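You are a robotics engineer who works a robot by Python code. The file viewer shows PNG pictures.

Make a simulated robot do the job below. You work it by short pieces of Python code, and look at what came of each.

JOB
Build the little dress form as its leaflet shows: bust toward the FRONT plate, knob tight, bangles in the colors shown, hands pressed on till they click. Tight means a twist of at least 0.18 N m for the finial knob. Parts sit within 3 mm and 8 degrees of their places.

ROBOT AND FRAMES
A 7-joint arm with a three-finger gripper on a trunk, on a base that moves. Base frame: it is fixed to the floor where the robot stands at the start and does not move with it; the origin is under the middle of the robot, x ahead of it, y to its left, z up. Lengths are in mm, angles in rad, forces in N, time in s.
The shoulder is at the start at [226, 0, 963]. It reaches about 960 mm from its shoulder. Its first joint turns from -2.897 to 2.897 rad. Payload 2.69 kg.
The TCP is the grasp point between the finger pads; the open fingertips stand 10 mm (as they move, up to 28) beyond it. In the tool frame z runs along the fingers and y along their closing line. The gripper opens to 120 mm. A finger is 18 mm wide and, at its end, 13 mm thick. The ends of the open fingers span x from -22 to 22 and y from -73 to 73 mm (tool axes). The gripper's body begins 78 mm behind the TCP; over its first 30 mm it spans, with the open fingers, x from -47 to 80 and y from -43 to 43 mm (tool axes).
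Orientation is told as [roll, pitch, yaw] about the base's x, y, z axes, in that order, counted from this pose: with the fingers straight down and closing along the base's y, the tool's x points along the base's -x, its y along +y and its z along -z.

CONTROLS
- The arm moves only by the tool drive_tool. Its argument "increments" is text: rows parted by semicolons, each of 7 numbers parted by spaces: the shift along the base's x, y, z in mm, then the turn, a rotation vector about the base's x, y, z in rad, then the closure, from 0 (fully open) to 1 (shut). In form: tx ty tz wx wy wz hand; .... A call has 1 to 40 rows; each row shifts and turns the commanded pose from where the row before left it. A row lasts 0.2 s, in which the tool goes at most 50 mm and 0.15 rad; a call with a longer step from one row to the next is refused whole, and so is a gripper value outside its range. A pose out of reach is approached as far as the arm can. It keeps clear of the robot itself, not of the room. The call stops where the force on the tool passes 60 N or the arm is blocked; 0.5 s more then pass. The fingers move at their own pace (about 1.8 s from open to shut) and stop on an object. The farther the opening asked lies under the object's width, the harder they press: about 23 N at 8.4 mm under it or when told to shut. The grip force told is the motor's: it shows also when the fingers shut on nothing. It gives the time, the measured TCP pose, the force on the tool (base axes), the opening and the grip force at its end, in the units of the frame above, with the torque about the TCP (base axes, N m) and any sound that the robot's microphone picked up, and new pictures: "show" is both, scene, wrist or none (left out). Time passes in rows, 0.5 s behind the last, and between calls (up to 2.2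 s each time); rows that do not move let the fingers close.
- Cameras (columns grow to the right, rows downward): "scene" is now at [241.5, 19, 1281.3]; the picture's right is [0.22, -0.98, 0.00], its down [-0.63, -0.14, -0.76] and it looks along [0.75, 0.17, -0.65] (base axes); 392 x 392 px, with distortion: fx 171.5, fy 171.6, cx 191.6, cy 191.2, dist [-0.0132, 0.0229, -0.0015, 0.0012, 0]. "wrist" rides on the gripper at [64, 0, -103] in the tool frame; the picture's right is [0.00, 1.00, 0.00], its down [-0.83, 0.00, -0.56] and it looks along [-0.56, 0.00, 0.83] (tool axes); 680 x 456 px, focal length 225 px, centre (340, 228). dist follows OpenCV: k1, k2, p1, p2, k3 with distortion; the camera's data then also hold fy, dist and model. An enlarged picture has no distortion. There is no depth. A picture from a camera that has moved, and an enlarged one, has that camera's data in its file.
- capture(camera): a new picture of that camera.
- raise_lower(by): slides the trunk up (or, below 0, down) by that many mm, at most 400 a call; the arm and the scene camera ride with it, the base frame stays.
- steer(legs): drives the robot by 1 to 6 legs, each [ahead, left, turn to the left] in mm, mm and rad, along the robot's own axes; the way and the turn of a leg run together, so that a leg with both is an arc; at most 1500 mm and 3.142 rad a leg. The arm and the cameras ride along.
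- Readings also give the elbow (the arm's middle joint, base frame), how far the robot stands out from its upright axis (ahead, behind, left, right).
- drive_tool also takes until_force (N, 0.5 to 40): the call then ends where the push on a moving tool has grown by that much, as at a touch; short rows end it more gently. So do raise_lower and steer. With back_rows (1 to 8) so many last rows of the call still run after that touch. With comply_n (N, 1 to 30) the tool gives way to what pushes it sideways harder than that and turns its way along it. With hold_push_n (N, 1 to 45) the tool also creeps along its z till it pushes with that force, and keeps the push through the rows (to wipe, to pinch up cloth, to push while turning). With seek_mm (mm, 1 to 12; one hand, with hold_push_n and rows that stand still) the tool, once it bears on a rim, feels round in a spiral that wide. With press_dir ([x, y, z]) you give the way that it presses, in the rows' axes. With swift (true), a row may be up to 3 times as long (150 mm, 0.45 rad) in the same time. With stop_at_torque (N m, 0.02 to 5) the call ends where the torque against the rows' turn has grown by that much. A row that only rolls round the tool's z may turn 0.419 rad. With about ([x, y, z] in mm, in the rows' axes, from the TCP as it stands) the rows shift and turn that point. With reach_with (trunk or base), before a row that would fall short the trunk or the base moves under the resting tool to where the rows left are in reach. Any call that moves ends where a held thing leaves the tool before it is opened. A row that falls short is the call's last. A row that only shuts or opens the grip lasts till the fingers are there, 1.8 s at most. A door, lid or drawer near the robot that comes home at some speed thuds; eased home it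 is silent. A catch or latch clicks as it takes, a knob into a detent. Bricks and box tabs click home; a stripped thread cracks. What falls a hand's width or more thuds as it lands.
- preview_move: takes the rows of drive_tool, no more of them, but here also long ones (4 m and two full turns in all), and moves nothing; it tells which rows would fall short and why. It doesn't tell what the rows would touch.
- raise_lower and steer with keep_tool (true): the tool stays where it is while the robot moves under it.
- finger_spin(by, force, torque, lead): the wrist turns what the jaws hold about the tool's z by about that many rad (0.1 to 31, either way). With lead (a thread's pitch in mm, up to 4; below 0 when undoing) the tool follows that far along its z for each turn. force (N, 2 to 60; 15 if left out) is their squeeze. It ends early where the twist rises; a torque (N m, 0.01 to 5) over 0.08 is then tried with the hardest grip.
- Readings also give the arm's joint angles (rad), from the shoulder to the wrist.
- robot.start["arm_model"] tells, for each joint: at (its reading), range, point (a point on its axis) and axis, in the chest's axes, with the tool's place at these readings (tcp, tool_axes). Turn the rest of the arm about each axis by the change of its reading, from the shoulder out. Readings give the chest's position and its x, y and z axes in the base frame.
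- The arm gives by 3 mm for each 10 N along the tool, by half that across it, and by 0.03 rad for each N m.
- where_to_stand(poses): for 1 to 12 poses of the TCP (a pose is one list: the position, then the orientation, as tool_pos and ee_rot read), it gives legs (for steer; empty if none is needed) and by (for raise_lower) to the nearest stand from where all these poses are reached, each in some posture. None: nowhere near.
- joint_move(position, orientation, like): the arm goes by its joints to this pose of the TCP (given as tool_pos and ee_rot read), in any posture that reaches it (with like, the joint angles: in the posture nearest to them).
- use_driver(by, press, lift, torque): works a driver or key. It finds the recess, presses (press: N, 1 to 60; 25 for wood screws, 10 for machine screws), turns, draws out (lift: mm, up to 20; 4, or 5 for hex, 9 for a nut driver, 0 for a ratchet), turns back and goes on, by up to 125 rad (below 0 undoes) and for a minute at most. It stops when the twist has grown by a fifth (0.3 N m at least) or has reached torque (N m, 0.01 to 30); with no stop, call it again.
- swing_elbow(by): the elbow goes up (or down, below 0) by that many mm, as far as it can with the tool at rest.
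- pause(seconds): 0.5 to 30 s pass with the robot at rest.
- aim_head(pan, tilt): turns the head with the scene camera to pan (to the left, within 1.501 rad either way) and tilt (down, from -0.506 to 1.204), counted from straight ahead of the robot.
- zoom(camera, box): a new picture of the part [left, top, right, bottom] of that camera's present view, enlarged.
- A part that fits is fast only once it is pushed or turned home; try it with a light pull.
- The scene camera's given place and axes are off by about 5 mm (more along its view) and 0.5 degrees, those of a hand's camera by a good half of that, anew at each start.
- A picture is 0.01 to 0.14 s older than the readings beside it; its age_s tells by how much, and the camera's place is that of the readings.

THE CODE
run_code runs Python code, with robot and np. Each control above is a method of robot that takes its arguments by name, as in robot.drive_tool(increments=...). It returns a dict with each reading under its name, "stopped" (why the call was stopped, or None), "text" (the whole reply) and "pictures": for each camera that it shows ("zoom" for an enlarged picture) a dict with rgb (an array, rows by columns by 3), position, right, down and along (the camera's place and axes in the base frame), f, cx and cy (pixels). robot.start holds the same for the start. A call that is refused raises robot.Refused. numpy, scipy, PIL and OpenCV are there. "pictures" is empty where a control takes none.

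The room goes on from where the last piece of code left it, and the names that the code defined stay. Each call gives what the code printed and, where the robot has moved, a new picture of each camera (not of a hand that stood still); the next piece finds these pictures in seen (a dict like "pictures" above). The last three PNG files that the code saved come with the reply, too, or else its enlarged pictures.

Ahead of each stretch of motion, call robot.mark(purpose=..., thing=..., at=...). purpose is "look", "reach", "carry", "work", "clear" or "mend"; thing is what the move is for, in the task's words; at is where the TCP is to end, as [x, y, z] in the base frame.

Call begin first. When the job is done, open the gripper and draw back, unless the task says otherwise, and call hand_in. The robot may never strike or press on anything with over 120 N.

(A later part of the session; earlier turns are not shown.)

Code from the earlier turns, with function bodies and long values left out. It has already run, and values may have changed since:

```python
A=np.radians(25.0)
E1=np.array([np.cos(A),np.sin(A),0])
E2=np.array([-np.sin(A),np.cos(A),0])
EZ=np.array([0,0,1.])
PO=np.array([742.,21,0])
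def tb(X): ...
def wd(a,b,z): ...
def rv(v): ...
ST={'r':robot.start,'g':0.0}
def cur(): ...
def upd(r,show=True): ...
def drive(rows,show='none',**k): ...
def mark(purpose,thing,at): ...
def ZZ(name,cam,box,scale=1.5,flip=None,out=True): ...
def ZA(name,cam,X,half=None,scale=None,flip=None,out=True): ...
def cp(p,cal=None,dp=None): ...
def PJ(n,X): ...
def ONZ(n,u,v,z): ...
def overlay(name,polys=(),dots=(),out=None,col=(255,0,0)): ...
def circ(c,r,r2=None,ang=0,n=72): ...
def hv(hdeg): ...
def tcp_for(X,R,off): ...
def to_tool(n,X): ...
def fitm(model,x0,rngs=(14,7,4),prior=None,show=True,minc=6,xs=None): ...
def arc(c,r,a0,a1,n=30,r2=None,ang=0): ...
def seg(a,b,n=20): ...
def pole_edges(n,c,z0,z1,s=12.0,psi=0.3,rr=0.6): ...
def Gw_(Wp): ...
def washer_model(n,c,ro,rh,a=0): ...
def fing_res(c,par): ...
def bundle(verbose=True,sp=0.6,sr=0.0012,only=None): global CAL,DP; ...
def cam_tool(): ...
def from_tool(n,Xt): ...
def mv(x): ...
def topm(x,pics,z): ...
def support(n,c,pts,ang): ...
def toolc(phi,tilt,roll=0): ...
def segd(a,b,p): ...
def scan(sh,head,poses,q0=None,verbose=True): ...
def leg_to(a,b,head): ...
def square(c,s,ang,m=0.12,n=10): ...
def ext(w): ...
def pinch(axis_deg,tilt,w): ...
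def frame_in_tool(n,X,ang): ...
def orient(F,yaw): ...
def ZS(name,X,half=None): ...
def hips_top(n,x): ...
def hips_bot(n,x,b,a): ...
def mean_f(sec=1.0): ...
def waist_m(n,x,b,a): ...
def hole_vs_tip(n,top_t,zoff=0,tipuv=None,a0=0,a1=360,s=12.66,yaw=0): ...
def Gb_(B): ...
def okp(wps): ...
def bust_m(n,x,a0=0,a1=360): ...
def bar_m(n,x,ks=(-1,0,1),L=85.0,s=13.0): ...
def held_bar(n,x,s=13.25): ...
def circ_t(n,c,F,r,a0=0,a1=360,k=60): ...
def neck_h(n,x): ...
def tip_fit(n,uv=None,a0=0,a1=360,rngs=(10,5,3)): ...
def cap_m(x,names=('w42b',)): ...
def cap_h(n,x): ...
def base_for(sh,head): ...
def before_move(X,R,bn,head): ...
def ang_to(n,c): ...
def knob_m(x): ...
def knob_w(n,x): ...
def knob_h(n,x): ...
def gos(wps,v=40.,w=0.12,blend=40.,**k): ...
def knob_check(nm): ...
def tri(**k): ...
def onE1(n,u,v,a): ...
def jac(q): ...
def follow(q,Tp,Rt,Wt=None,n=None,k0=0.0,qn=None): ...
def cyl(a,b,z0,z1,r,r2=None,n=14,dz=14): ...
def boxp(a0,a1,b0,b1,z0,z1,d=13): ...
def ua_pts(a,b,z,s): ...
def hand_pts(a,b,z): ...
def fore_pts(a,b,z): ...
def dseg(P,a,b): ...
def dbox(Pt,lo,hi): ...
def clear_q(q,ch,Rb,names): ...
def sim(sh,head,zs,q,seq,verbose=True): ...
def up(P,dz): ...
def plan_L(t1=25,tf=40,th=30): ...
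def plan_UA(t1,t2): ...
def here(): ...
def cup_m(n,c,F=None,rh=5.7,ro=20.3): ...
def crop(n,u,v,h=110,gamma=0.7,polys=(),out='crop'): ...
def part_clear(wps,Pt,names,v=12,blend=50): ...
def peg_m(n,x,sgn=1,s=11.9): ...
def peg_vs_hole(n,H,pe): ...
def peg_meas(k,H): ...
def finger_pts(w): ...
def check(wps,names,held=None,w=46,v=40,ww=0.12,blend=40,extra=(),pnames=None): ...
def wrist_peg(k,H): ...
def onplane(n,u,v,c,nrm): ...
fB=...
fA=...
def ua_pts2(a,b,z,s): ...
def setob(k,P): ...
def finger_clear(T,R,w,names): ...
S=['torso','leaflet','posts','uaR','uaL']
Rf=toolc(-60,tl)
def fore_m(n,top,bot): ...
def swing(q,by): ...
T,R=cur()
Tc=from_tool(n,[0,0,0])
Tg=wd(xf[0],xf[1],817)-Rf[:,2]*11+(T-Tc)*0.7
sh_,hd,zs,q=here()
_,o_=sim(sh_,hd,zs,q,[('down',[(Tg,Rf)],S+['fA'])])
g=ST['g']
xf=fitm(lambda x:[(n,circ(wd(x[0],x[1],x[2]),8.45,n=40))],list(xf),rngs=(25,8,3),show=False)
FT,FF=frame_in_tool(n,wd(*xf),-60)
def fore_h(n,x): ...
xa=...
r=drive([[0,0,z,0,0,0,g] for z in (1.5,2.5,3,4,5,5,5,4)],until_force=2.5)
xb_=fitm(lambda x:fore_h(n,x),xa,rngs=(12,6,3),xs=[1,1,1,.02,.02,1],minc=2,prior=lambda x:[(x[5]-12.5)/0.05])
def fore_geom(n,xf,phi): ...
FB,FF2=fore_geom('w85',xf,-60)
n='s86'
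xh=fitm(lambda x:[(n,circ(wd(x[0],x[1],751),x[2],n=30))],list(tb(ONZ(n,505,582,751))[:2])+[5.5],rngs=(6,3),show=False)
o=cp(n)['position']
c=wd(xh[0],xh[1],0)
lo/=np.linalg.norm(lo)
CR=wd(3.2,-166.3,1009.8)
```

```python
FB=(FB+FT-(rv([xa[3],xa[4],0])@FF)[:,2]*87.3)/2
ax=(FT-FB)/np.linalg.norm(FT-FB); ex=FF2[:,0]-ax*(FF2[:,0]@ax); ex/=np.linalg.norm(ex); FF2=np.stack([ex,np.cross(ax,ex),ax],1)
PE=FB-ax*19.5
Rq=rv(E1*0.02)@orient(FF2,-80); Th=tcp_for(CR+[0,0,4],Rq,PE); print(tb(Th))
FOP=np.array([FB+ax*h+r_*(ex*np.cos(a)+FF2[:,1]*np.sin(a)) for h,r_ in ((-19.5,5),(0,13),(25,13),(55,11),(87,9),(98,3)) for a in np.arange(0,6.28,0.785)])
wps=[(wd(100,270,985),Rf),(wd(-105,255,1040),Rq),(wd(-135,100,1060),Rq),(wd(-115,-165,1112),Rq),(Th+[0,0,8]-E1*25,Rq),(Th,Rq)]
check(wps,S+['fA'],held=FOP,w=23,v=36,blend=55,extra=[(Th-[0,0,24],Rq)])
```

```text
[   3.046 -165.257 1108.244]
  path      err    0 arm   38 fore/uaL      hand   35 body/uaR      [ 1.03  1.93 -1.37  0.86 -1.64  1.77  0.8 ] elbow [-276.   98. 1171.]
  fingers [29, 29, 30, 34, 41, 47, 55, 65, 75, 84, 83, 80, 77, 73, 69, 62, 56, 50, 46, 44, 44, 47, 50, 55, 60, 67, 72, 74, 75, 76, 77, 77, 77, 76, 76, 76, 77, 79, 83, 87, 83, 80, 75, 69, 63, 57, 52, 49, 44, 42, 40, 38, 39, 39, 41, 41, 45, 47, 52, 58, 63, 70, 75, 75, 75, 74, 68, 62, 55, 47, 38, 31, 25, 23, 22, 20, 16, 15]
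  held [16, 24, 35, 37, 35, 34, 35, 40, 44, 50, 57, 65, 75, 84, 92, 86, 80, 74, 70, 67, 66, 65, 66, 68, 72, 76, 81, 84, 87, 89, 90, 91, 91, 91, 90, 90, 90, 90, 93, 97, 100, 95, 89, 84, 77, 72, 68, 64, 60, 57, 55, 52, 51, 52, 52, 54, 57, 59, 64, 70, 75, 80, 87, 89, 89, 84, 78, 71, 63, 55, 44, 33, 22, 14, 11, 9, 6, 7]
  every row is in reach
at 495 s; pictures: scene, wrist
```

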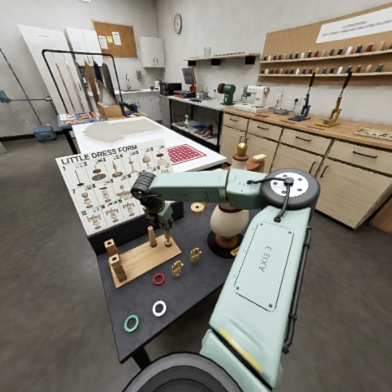

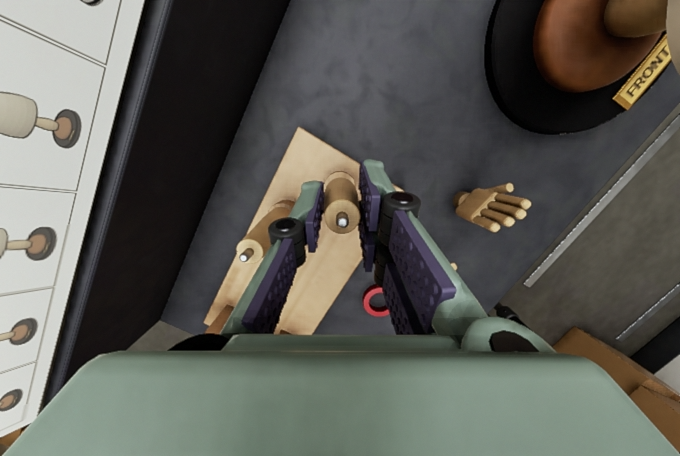

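```python
Th=tcp_for(CR+[0,0,5],Rq,PE)
wps=[(wd(100,270,985),Rf),(wd(-105,255,1040),Rq),(wd(-135,100,1060),Rq),(wd(-115,-170,1120),Rq),(Th+[0,0,12]-E1*18-E2*4,Rq),(Th,Rq)]
r=gos(wps,v=35,blend=55)
def fore_meas(k,C,half=70):
    n='w%s'%k; ZA(n,'wrist',C+[0,0,20],half,flip=False,out=False); an=ang_to(n,tb(C))
    xc=fitm(lambda x:[(n,arc(wd(x[0],x[1],C[2]-1.1),20.3,an-75,an+75,50))],list(tb(C)[:2]),rngs=(20,8,3),show=False)
    xh=fitm(lambda x:fore_h(n,x),xa,rngs=(12,6,3),xs=[1,1,1,.02,.02,1],minc=2,prior=lambda x:[(x[5]-13.25)/0.02],show=False); print('in hand',(xh-xa).round(3))
    pe=tb(from_tool(n,PE)); print('peg end',pe.round(1),'peg-hole',(pe[:2]-xc).round(2))
    overlay(n,[circ(wd(*xc,C[2]-1.1),20.3)]+[P for _,P in fore_h(n,xh)])
    ZS('s%s'%k,C+[0,0,10],33); u,v=PJ('s%s'%k,C+[0,0,5])[0]; crop('s%s'%k,u,v,100,0.8); return pe[:2]-xc
dw=fore_meas('87',CR)
```

```text
t 501.6 tb [   1.7 -165.2 1110.6] rot [0.003, 0.289, 2.187] F [0.5, 0.4, -0.7] M [0.01, -0.01, -0.03] open 22.8 gf 23.4 stop None
   q [1.009, 1.977, -1.382, 0.798, -1.613, 1.782, 0.763] elbow [-268.  104. 1186.] trunk [-615.0, -2.0] {"joints allow a turn about the tool's z of": [2.269, -3.665]}
fit [   3.64 -168.03] sd [0.05 0.04] med res 0.71 n 44
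fit [ 0.05  0.02 -0.05  0.01 -0.01 13.25] sd [0.09 0.02 0.16 0.   0.   0.02] med res 0.32 n 71
in hand [ 0.084  0.009 -0.124  0.    -0.    -0.113]
peg end [   2.3 -168.1 1016.1] peg-hole [-1.38 -0.08]
at 502 s; pictures: scene, wrist, w87.png, s87.png, crop.png
```

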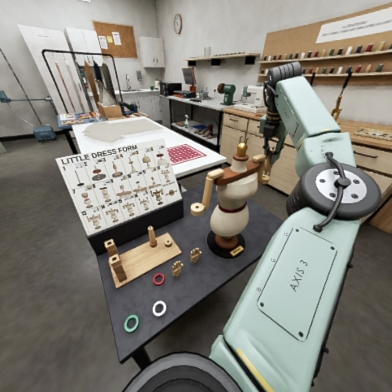

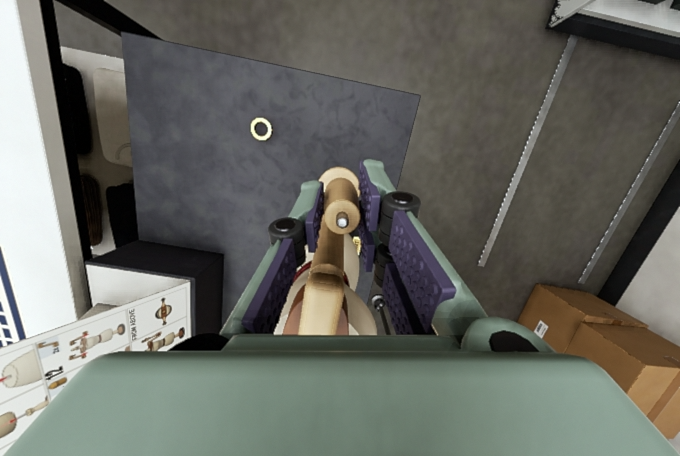

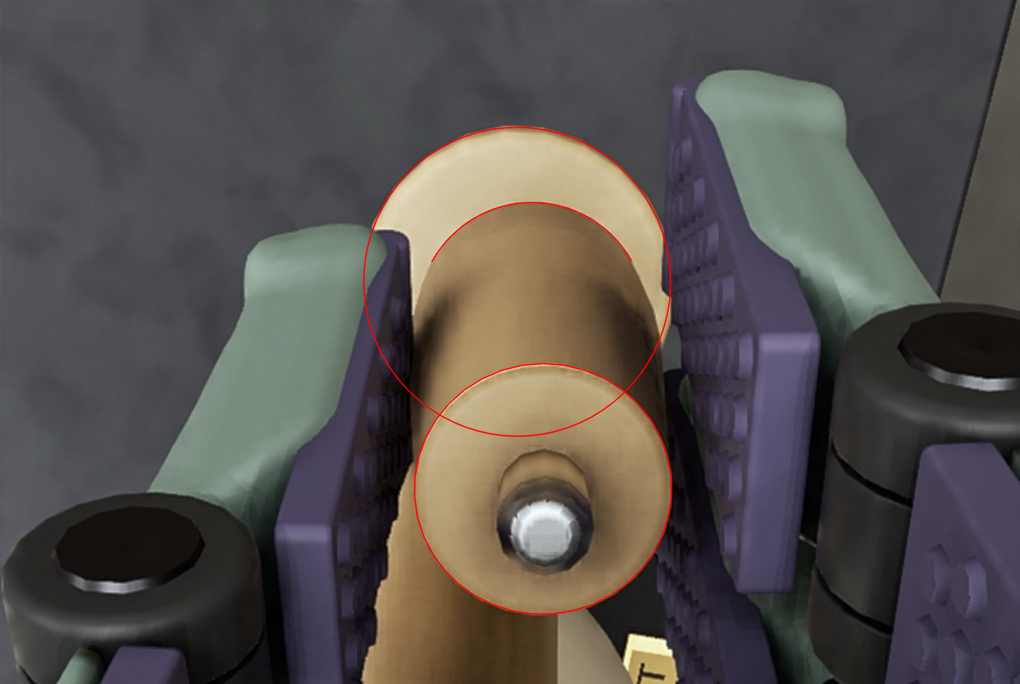

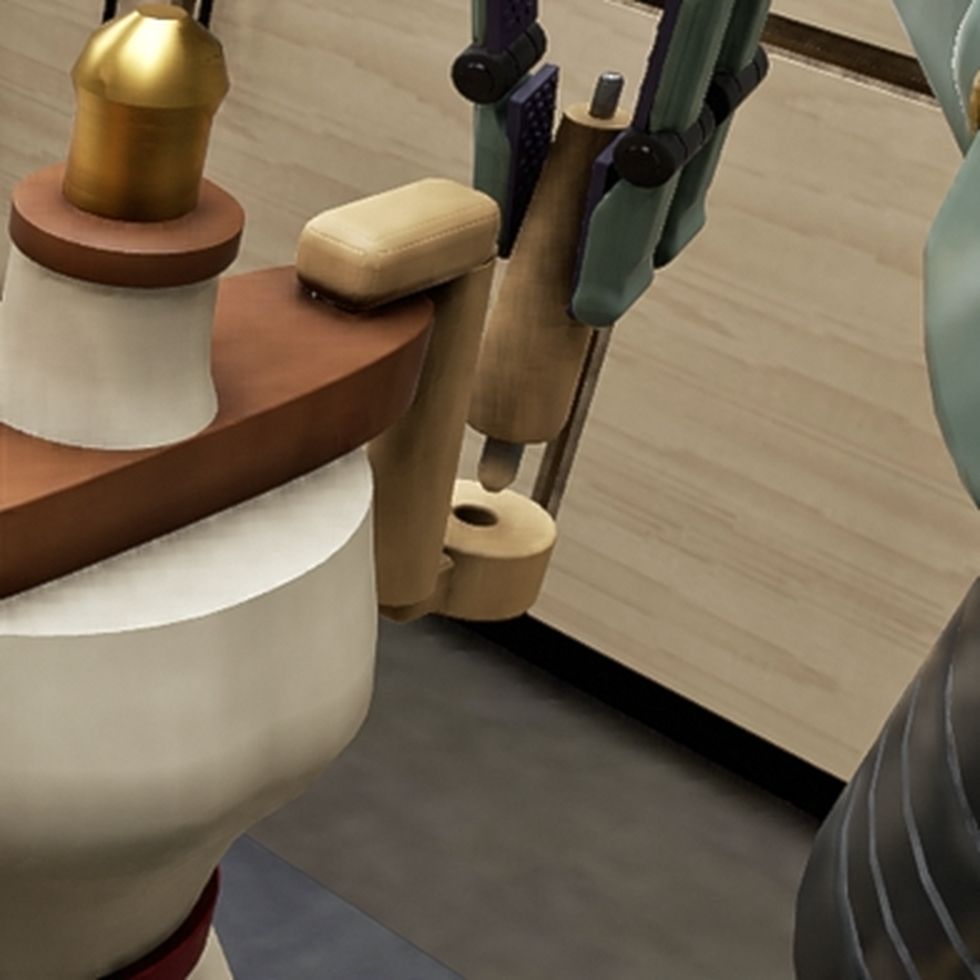

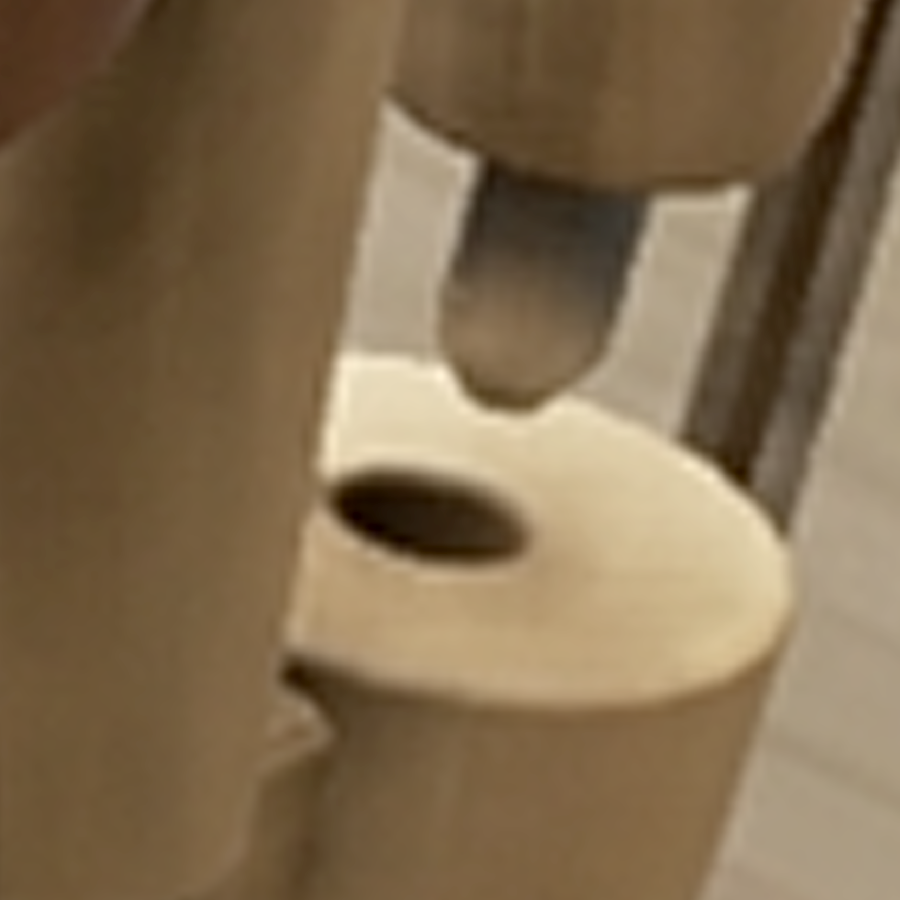

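```python
dd=E1*1.3+E2*2.5
r=drive([list(dd*0.5+[0,0,-2])+[0,0,0,g],list(dd*0.5+[0,0,-2])+[0,0,0,g],[0,0,-1.5,0,0,0,g]],until_force=2.5)
dw=fore_meas('88',CR)
```

```text
t 502.6 tb [   2.9 -162.  1104.7] rot [0.005, 0.291, 2.187] F [-0.4, 0.3, -0.7] M [0.02, 0.01, 0.01] open 22.8 gf 23.3 stop None
   q [1.025, 1.97, -1.381, 0.838, -1.609, 1.777, 0.787] elbow [-273.  102. 1182.] trunk [-615.0, -2.0] {"joints allow a turn about the tool's z of": [2.269, -3.665]}
fit [   4.43 -166.75] sd [0.04 0.03] med res 0.33 n 44
fit [ 0.09  0.02 -0.13  0.01 -0.01 13.25] sd [0.09 0.02 0.15 0.   0.   0.02] med res 0.29 n 70
in hand [ 0.123  0.009 -0.197  0.    -0.    -0.112]
peg end [   5.  -163.8 1009.7] peg-hole [0.53 2.95]
at 503 s; pictures: scene, wrist, w88.png, s88.png, crop.png
```

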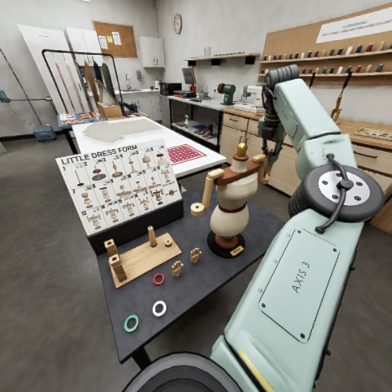

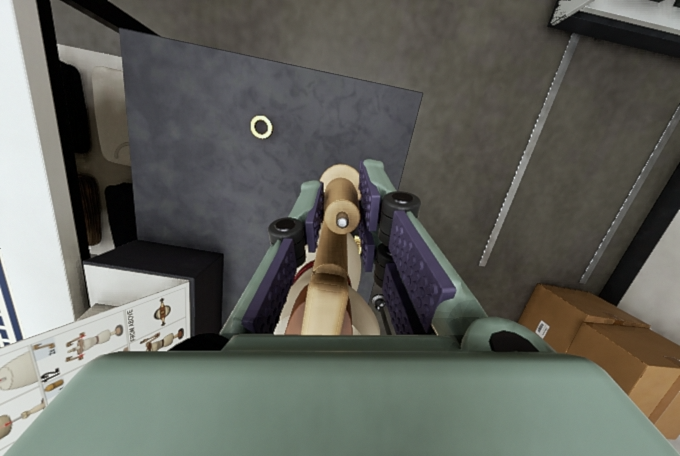

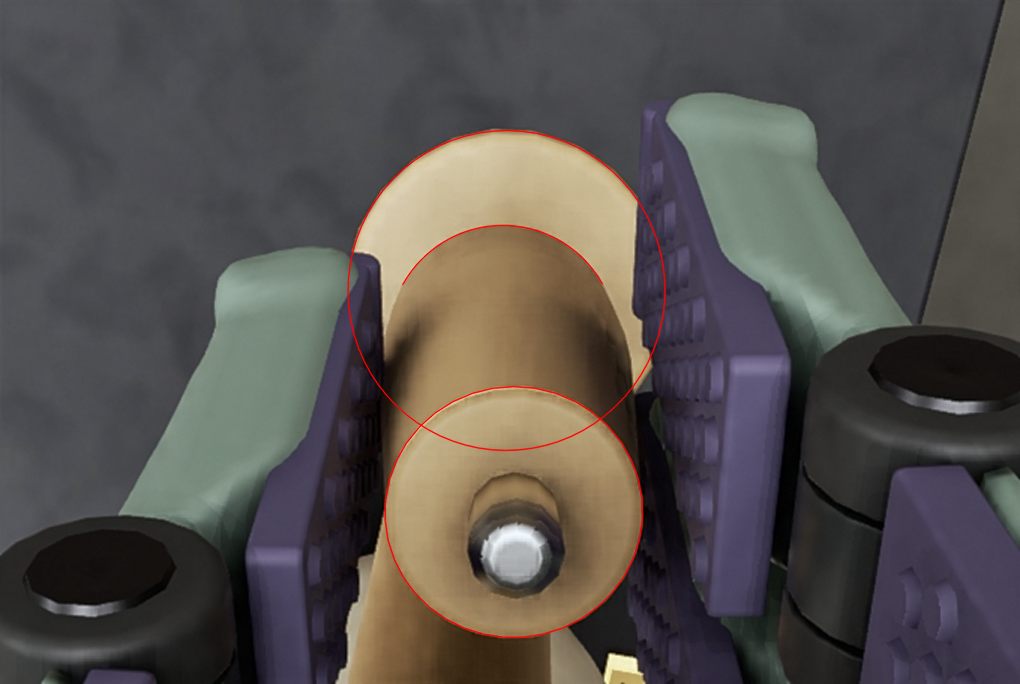

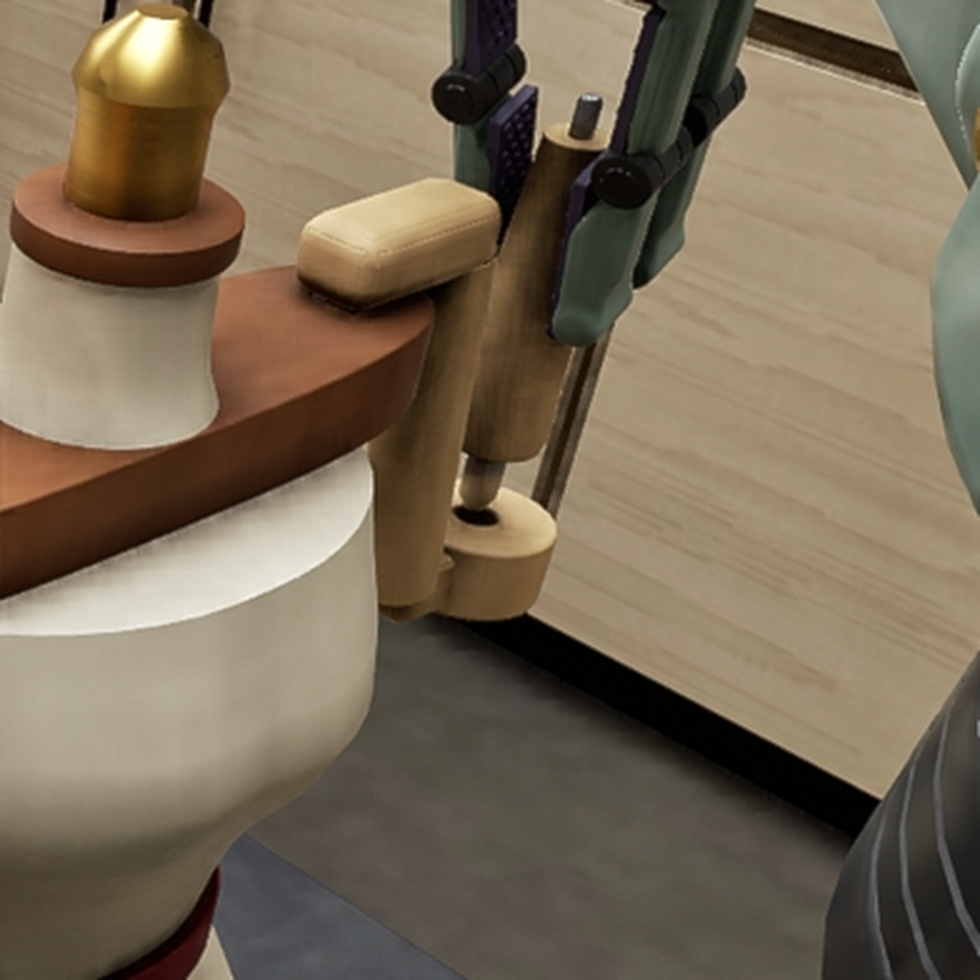

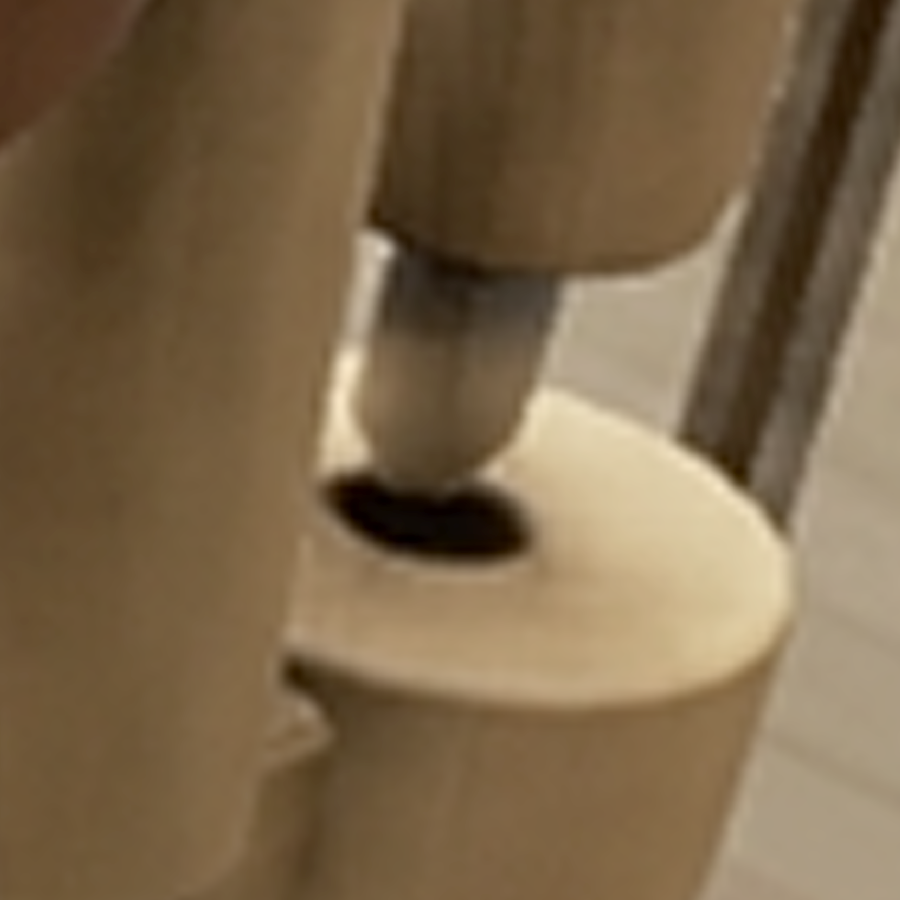

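```python
dd=-E1*0.4
rows=[list(dd+[0,0,-1.5])+[0,0,0,g]]+[[0,0.0,-z,0,0,0,g] for z in (1.5,1.5,1.5,2,2.5,2.5,2.5,2.5,2,1.5,1,1)]
r=drive(rows,until_force=3)
F,M=mean_f(0.5)
dw=fore_meas('89',CR)
```

```text
t 505.7 tb [   1.7 -163.  1081.9] rot [0.002, 0.293, 2.187] F [1.0, -0.2, 0.1] M [-0.06, -0.05, -0.03] open 22.8 gf 22.4 stop None
   q [1.065, 1.937, -1.381, 0.923, -1.611, 1.747, 0.831] elbow [-289.   94. 1174.] trunk [-615.0, -2.0] {"joints allow a turn about the tool's z of": [2.094, -3.84]}
F [0.13 0.02 0.42] M [-0.085 -0.016 -0.01 ] tb [   1.7 -162.9 1081.8] [0.007, 0.292, 2.188] ['mean force']
fit [   2.01 -166.48] sd [0.05 0.03] med res 0.52 n 40
fit [-0.14  0.01 -0.19  0.01 -0.01 13.25] sd [0.09 0.02 0.15 0.   0.   0.02] med res 0.31 n 70
in hand [-0.105  0.001 -0.259 -0.     0.006 -0.11 ]
peg end [   2.3 -164.3  986.6] peg-hole [0.3  2.17]
at 506 s; pictures: scene, wrist, w89.png, s89.png, crop.png
```

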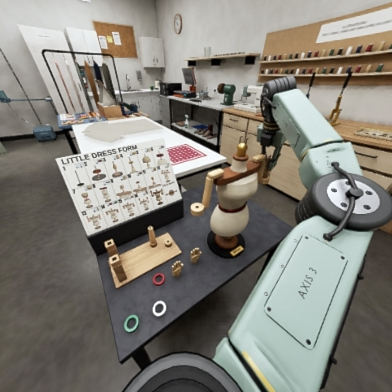

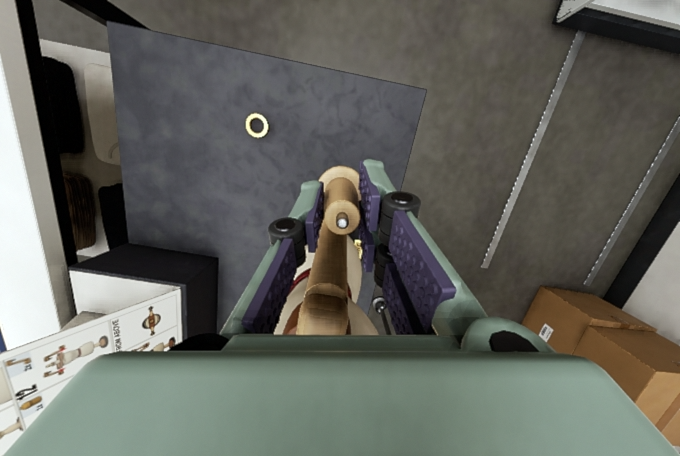

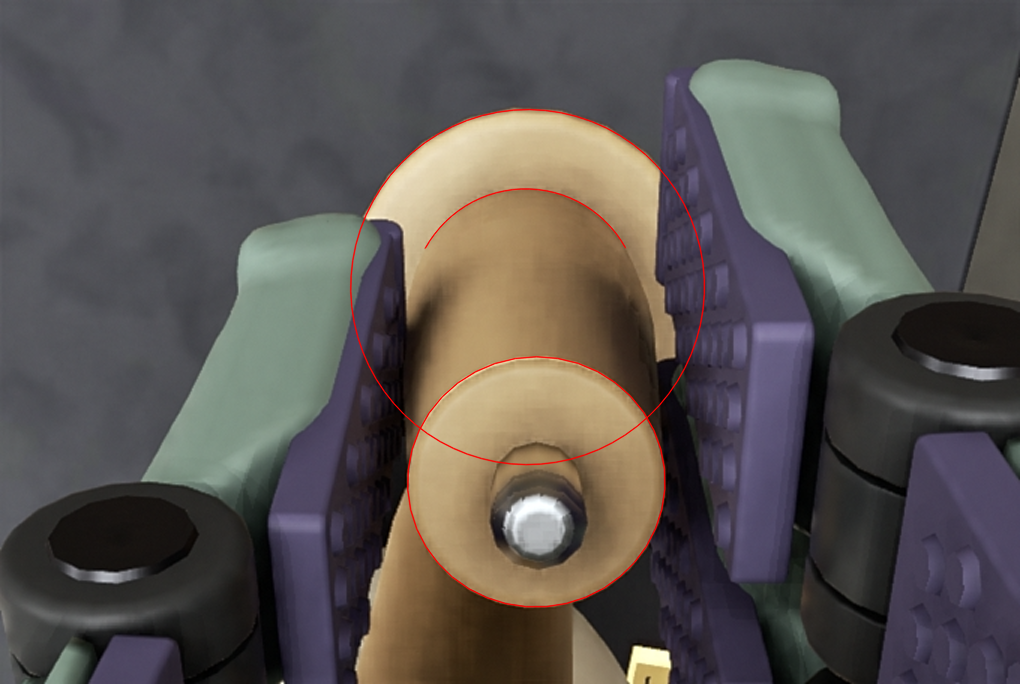

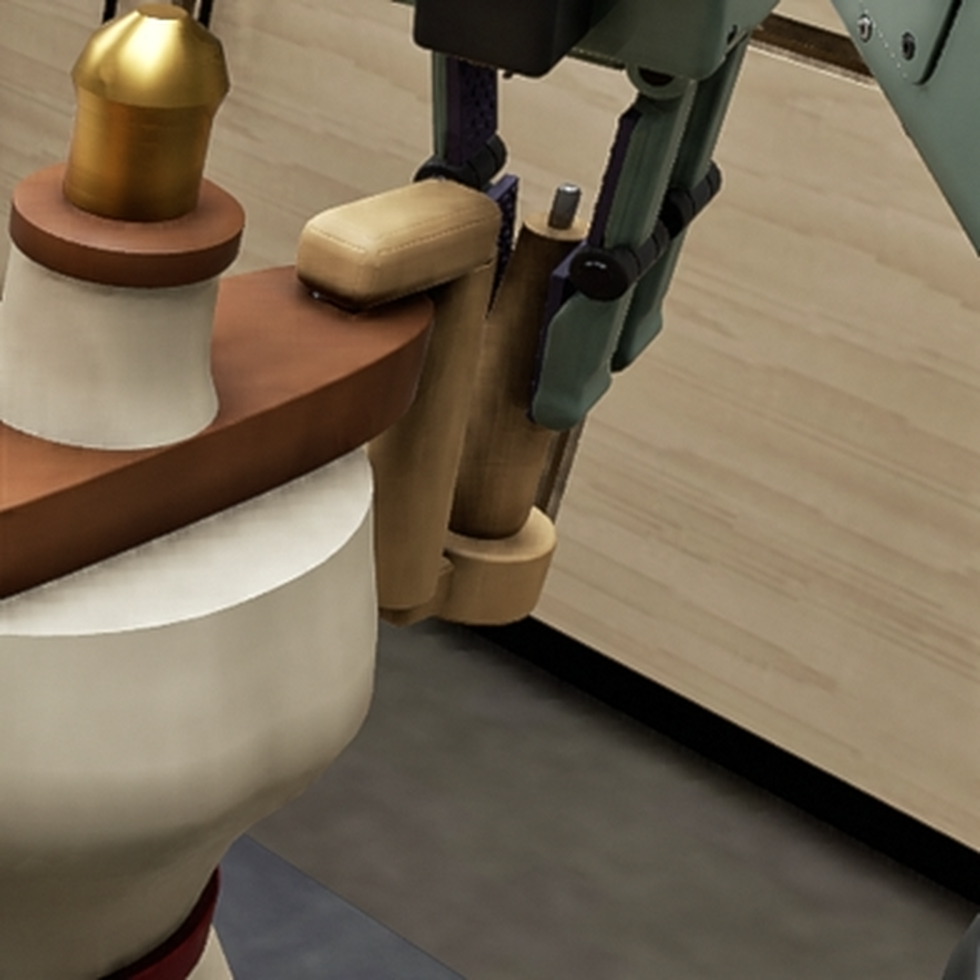

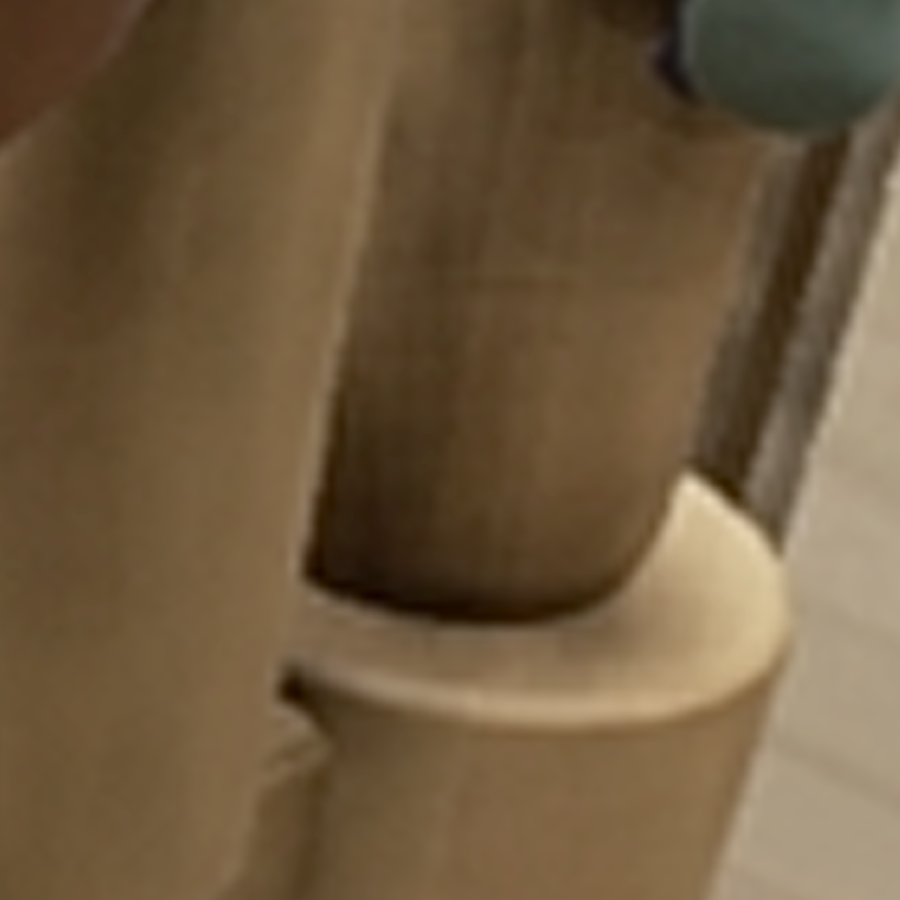

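```python
T,R=cur(); setob('fR',fore_pts(2.7,-167.5,1008))
S=['torso','leaflet','posts','uaR','uaL']
Rf=toolc(-75,17); TgA=wd(fA[0],fA[1],817)-Rf[:,2]*11; Tpre=TgA+[0,0,65]
wps=[(T+[0,0,68]+E2*4,None,0.66),(wd(-120,-140,1140),toolc(-80,16)),(wd(-132,140,1060),None),(wd(-60,270,1010),Rf),(wd(110,290,960),Rf),(Tpre,Rf,0.64)]
check(wps,S+['fA','fR'],w=41,v=36,extra=[(TgA,Rf)])
```

```text
path      err    0 arm   36 fore/uaL      hand   56 body/fA       [ 0.59  1.93 -1.83  1.82 -1.54  1.38  2.08] elbow [-142.  153. 1157.]
  fingers [10, 9, 9, 10, 10, 14, 14, 15, 16, 16, 18, 24, 33, 44, 53, 59, 62, 65, 66, 67, 61, 55, 48, 42, 39, 34, 32, 30, 30, 27, 29, 31, 34, 38, 42, 48, 55, 61, 68, 72, 76, 79, 73, 67, 61, 55, 51, 50, 50, 52, 56, 61, 66, 70, 74, 72, 69, 66, 63, 62, 61, 62, 65, 68, 73, 79, 86, 91, 86, 78, 69, 60, 51, 41, 32, 25, 23, 22]
  every row is in reach
at 506 s; pictures: scene, wrist
```

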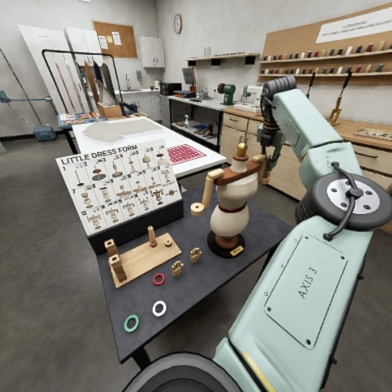

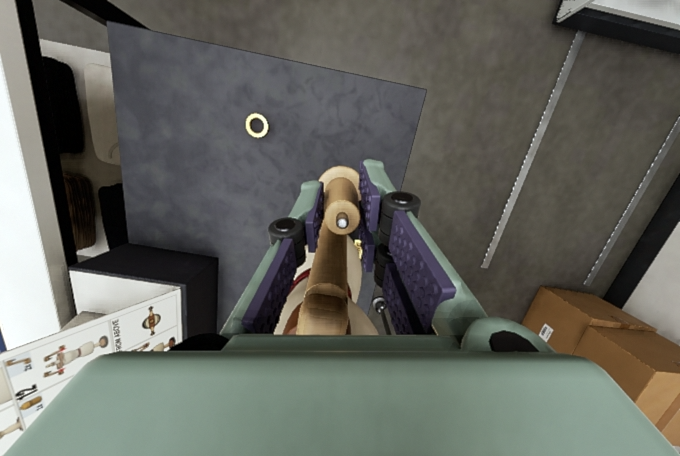

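```python
def sim_low(wps,names,extra=(),drop=80):
    sh,head,zs,q=here(); Rb=rv(EZ*(A+np.radians(head))); ch=wd(sh[0],sh[1],zs)-Rb@[100,0,0]; R=cur()[1]; out=[]
    for wp in list(wps)+list(extra):
        R=R if wp[1] is None else wp[1]; q,Q=follow(q,Rb.T@(wp[0]-ch),Rb.T@R)
        b=min(clear_q(swing(qq,-drop),ch,Rb,names)[0]['arm'] for qq in Q[2::5]+[q]); out.append((int(b[0]),b[1]))
    print('  elbow %d lower:'%drop,out)
sim_low(wps,S+['fR'],extra=[(TgA,Rf)])
```

```text
elbow 80 lower: [(61, 'fore/torso'), (104, 'fore/torso'), (138, 'fore/torso'), (154, 'fore/uaL'), (55, 'fore/uaL'), (25, 'fore/uaL'), (8, 'fore/uaL')]
at 506 s; pictures: none, as the robot has not moved
```

```python
mark('clear','right forearm',wps[0][0])
r=drive([[0,0,0,0,0,0,0.66]],show='both')
```

```text
t 506.9 tb [   1.7 -162.9 1081.7] rot [0.007, 0.292, 2.188] F [-0.8, 0.4, -0.2] M [0.0, -0.02, -0.02] open 40.4 gf 0.0 stop None
   q [1.065, 1.937, -1.382, 0.922, -1.611, 1.749, 0.831] elbow [-289.   94. 1174.] trunk [-615.0, -2.0] {'mean force': [-0.09, -0.23, -0.07], "joints allow a turn about the tool's z of": [2.094, -3.84]}
at 507 s; pictures: scene, wrist
```

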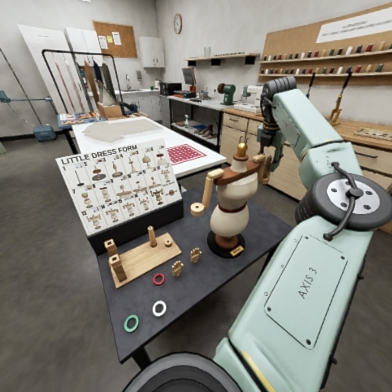

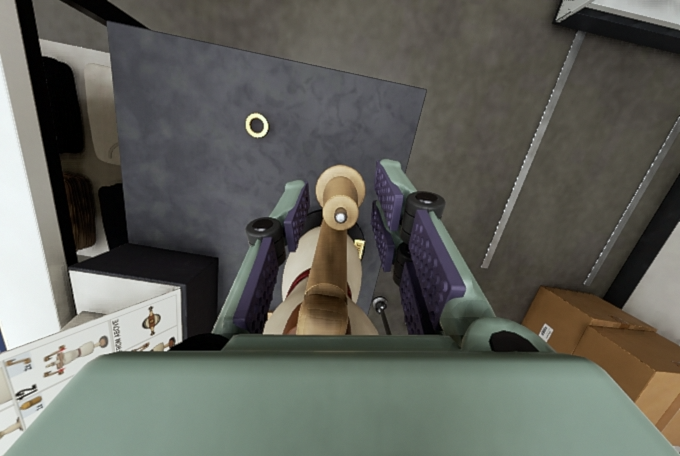

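```python
ZA('w70g','wrist',wd(175.9,-221.7,730),60,flip=False,out=False)
ZA('w70f','wrist',wd(2.7,-167.5,1080),80,flip=False,out=True)
ZS('s70r',wd(-50,390,725),50)
mark('reach','second forearm',Tpre)
r=gos(wps,v=36,show='both')
```

```text
t 513.2 tb [161.5 284.8 892.8] rot [0.005, 0.292, 2.273] F [-0.1, 0.3, 0.3] M [0.02, 0.0, -0.01] open 42.8 gf 0.1 stop None
   q [0.635, 1.885, -1.616, 1.799, -1.536, 1.59, 2.032] elbow [-150.  142. 1148.] trunk [-615.0, -2.0] {"joints allow a turn about the tool's z of": [0.873, -4.887]}
at 513 s; pictures: scene, wrist, w70f.png, s70r.png
```

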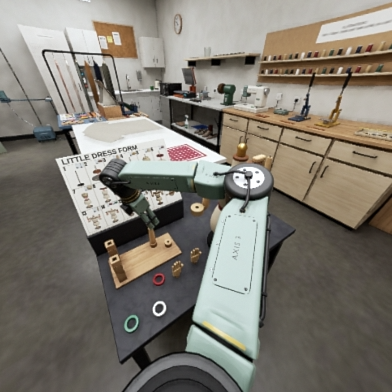

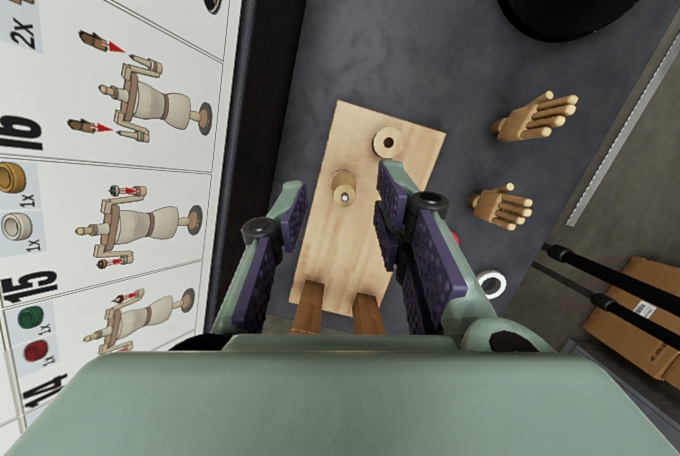

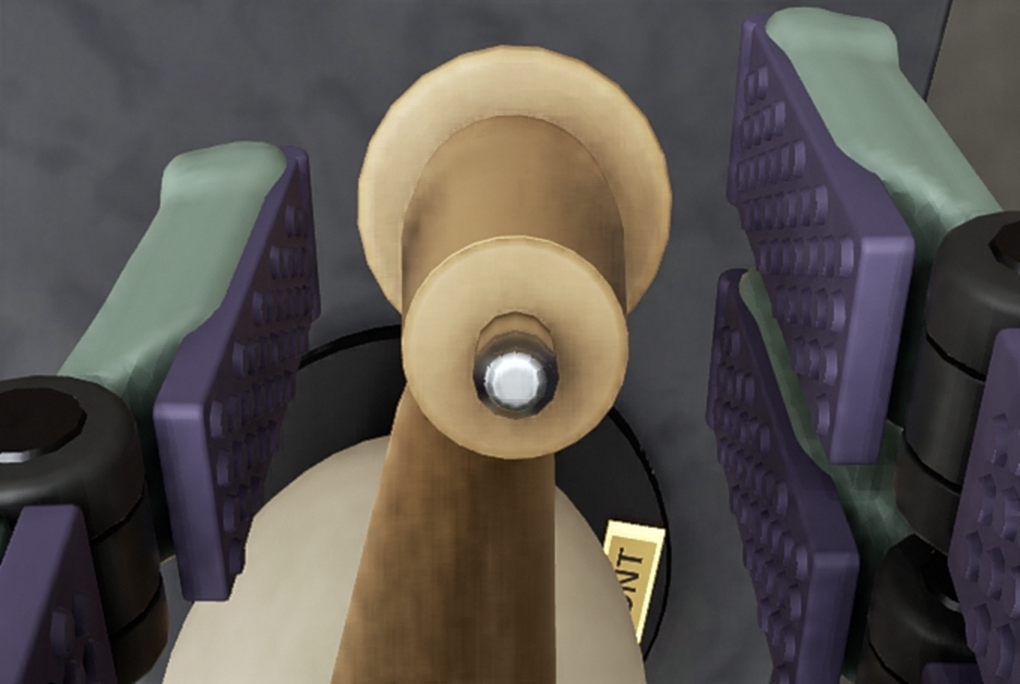

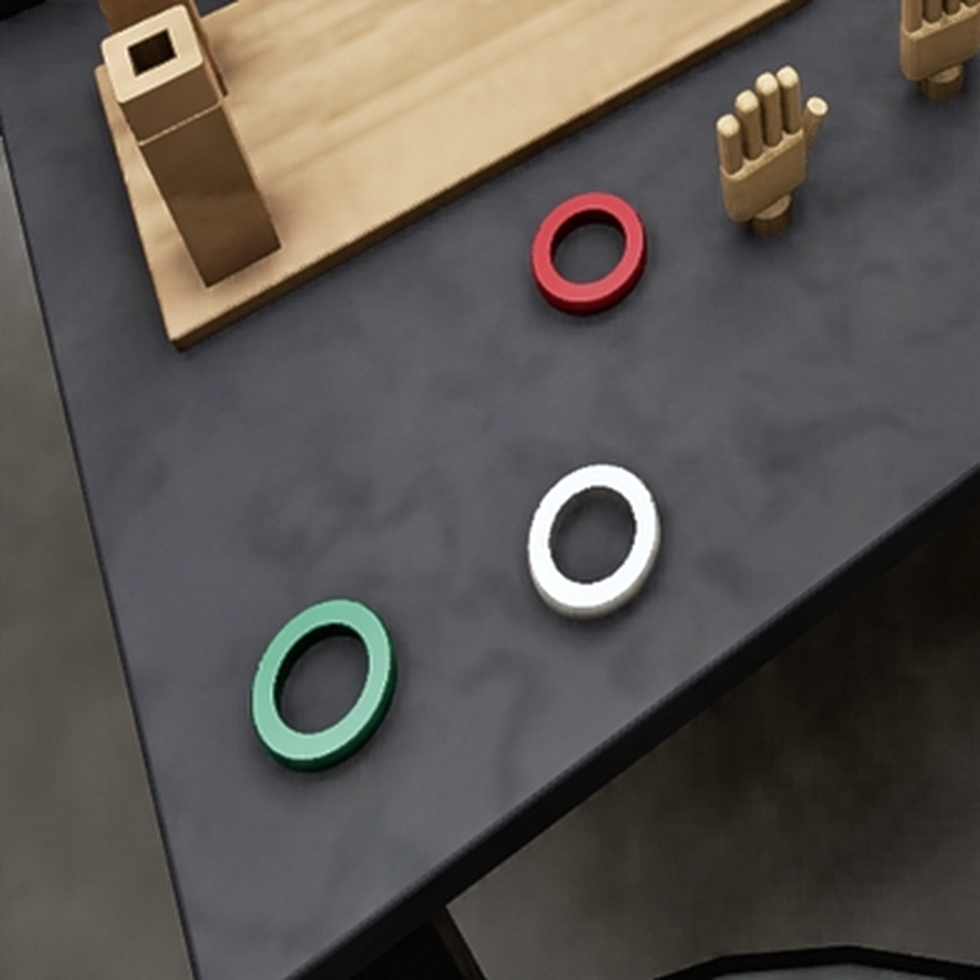

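```python
ZA('w71h','wrist',wd(-5,213,765),110,flip=False,out=True)
ZZ('w71l','wrist',[0,0,260,174],1.5,False,True)
n='w71'; ZA(n,'wrist',wd(161,281.2,820),50,flip=False,out=False)
xf=fitm(lambda x:[(n,circ(wd(x[0],x[1],838.5),8.45))],[161.0,281.2],rngs=(25,10,4))
print(tb(TgA), tb(cur()[0]))
TgA2=wd(xf[0],xf[1],817)-11*Rf[:,2]; print(tb(TgA2))
sh_,hd,zs,q=here()
names=['torso','leaflet','posts','uaL','uaR','fR','h1','h2']
for by in (0,30,60,85):
    print(by); qq=swing(q,by) if by else q
    sim(sh_,hd,zs,qq,[('grip',[(TgA2,Rf)],names)])
```

```text
fit [158.83 281.69] sd [0.02 0.02] med res 0.7 n 67
[160.203 284.286 827.519] [161.507 284.831 892.8  ]
[158.002 284.797 827.519]
0
  grip      err    0 arm   27 fore/uaL      hand   68 body/leaflet  [ 0.63  1.81 -1.72  1.84 -1.64  1.51  2.09] elbow [-144.  137. 1118.]
30
  grip      err    0 arm   34 fore/uaL      hand   68 body/leaflet  [ 0.61  1.9  -1.8   1.84 -1.56  1.41  2.09] elbow [-143.  148. 1149.]
60
  grip      err    0 arm   46 fore/uaL      hand   68 body/leaflet  [ 0.58  2.01 -1.89  1.84 -1.48  1.31  2.09] elbow [-141.  164. 1181.]
85
  grip      err    0 arm   59 fore/uaL      hand   68 body/leaflet  [ 0.55  2.08 -1.97  1.84 -1.42  1.23  2.08] elbow [-140.  178. 1203.]
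at 513 s; pictures: w71h.png, w71l.png, w71.png
```

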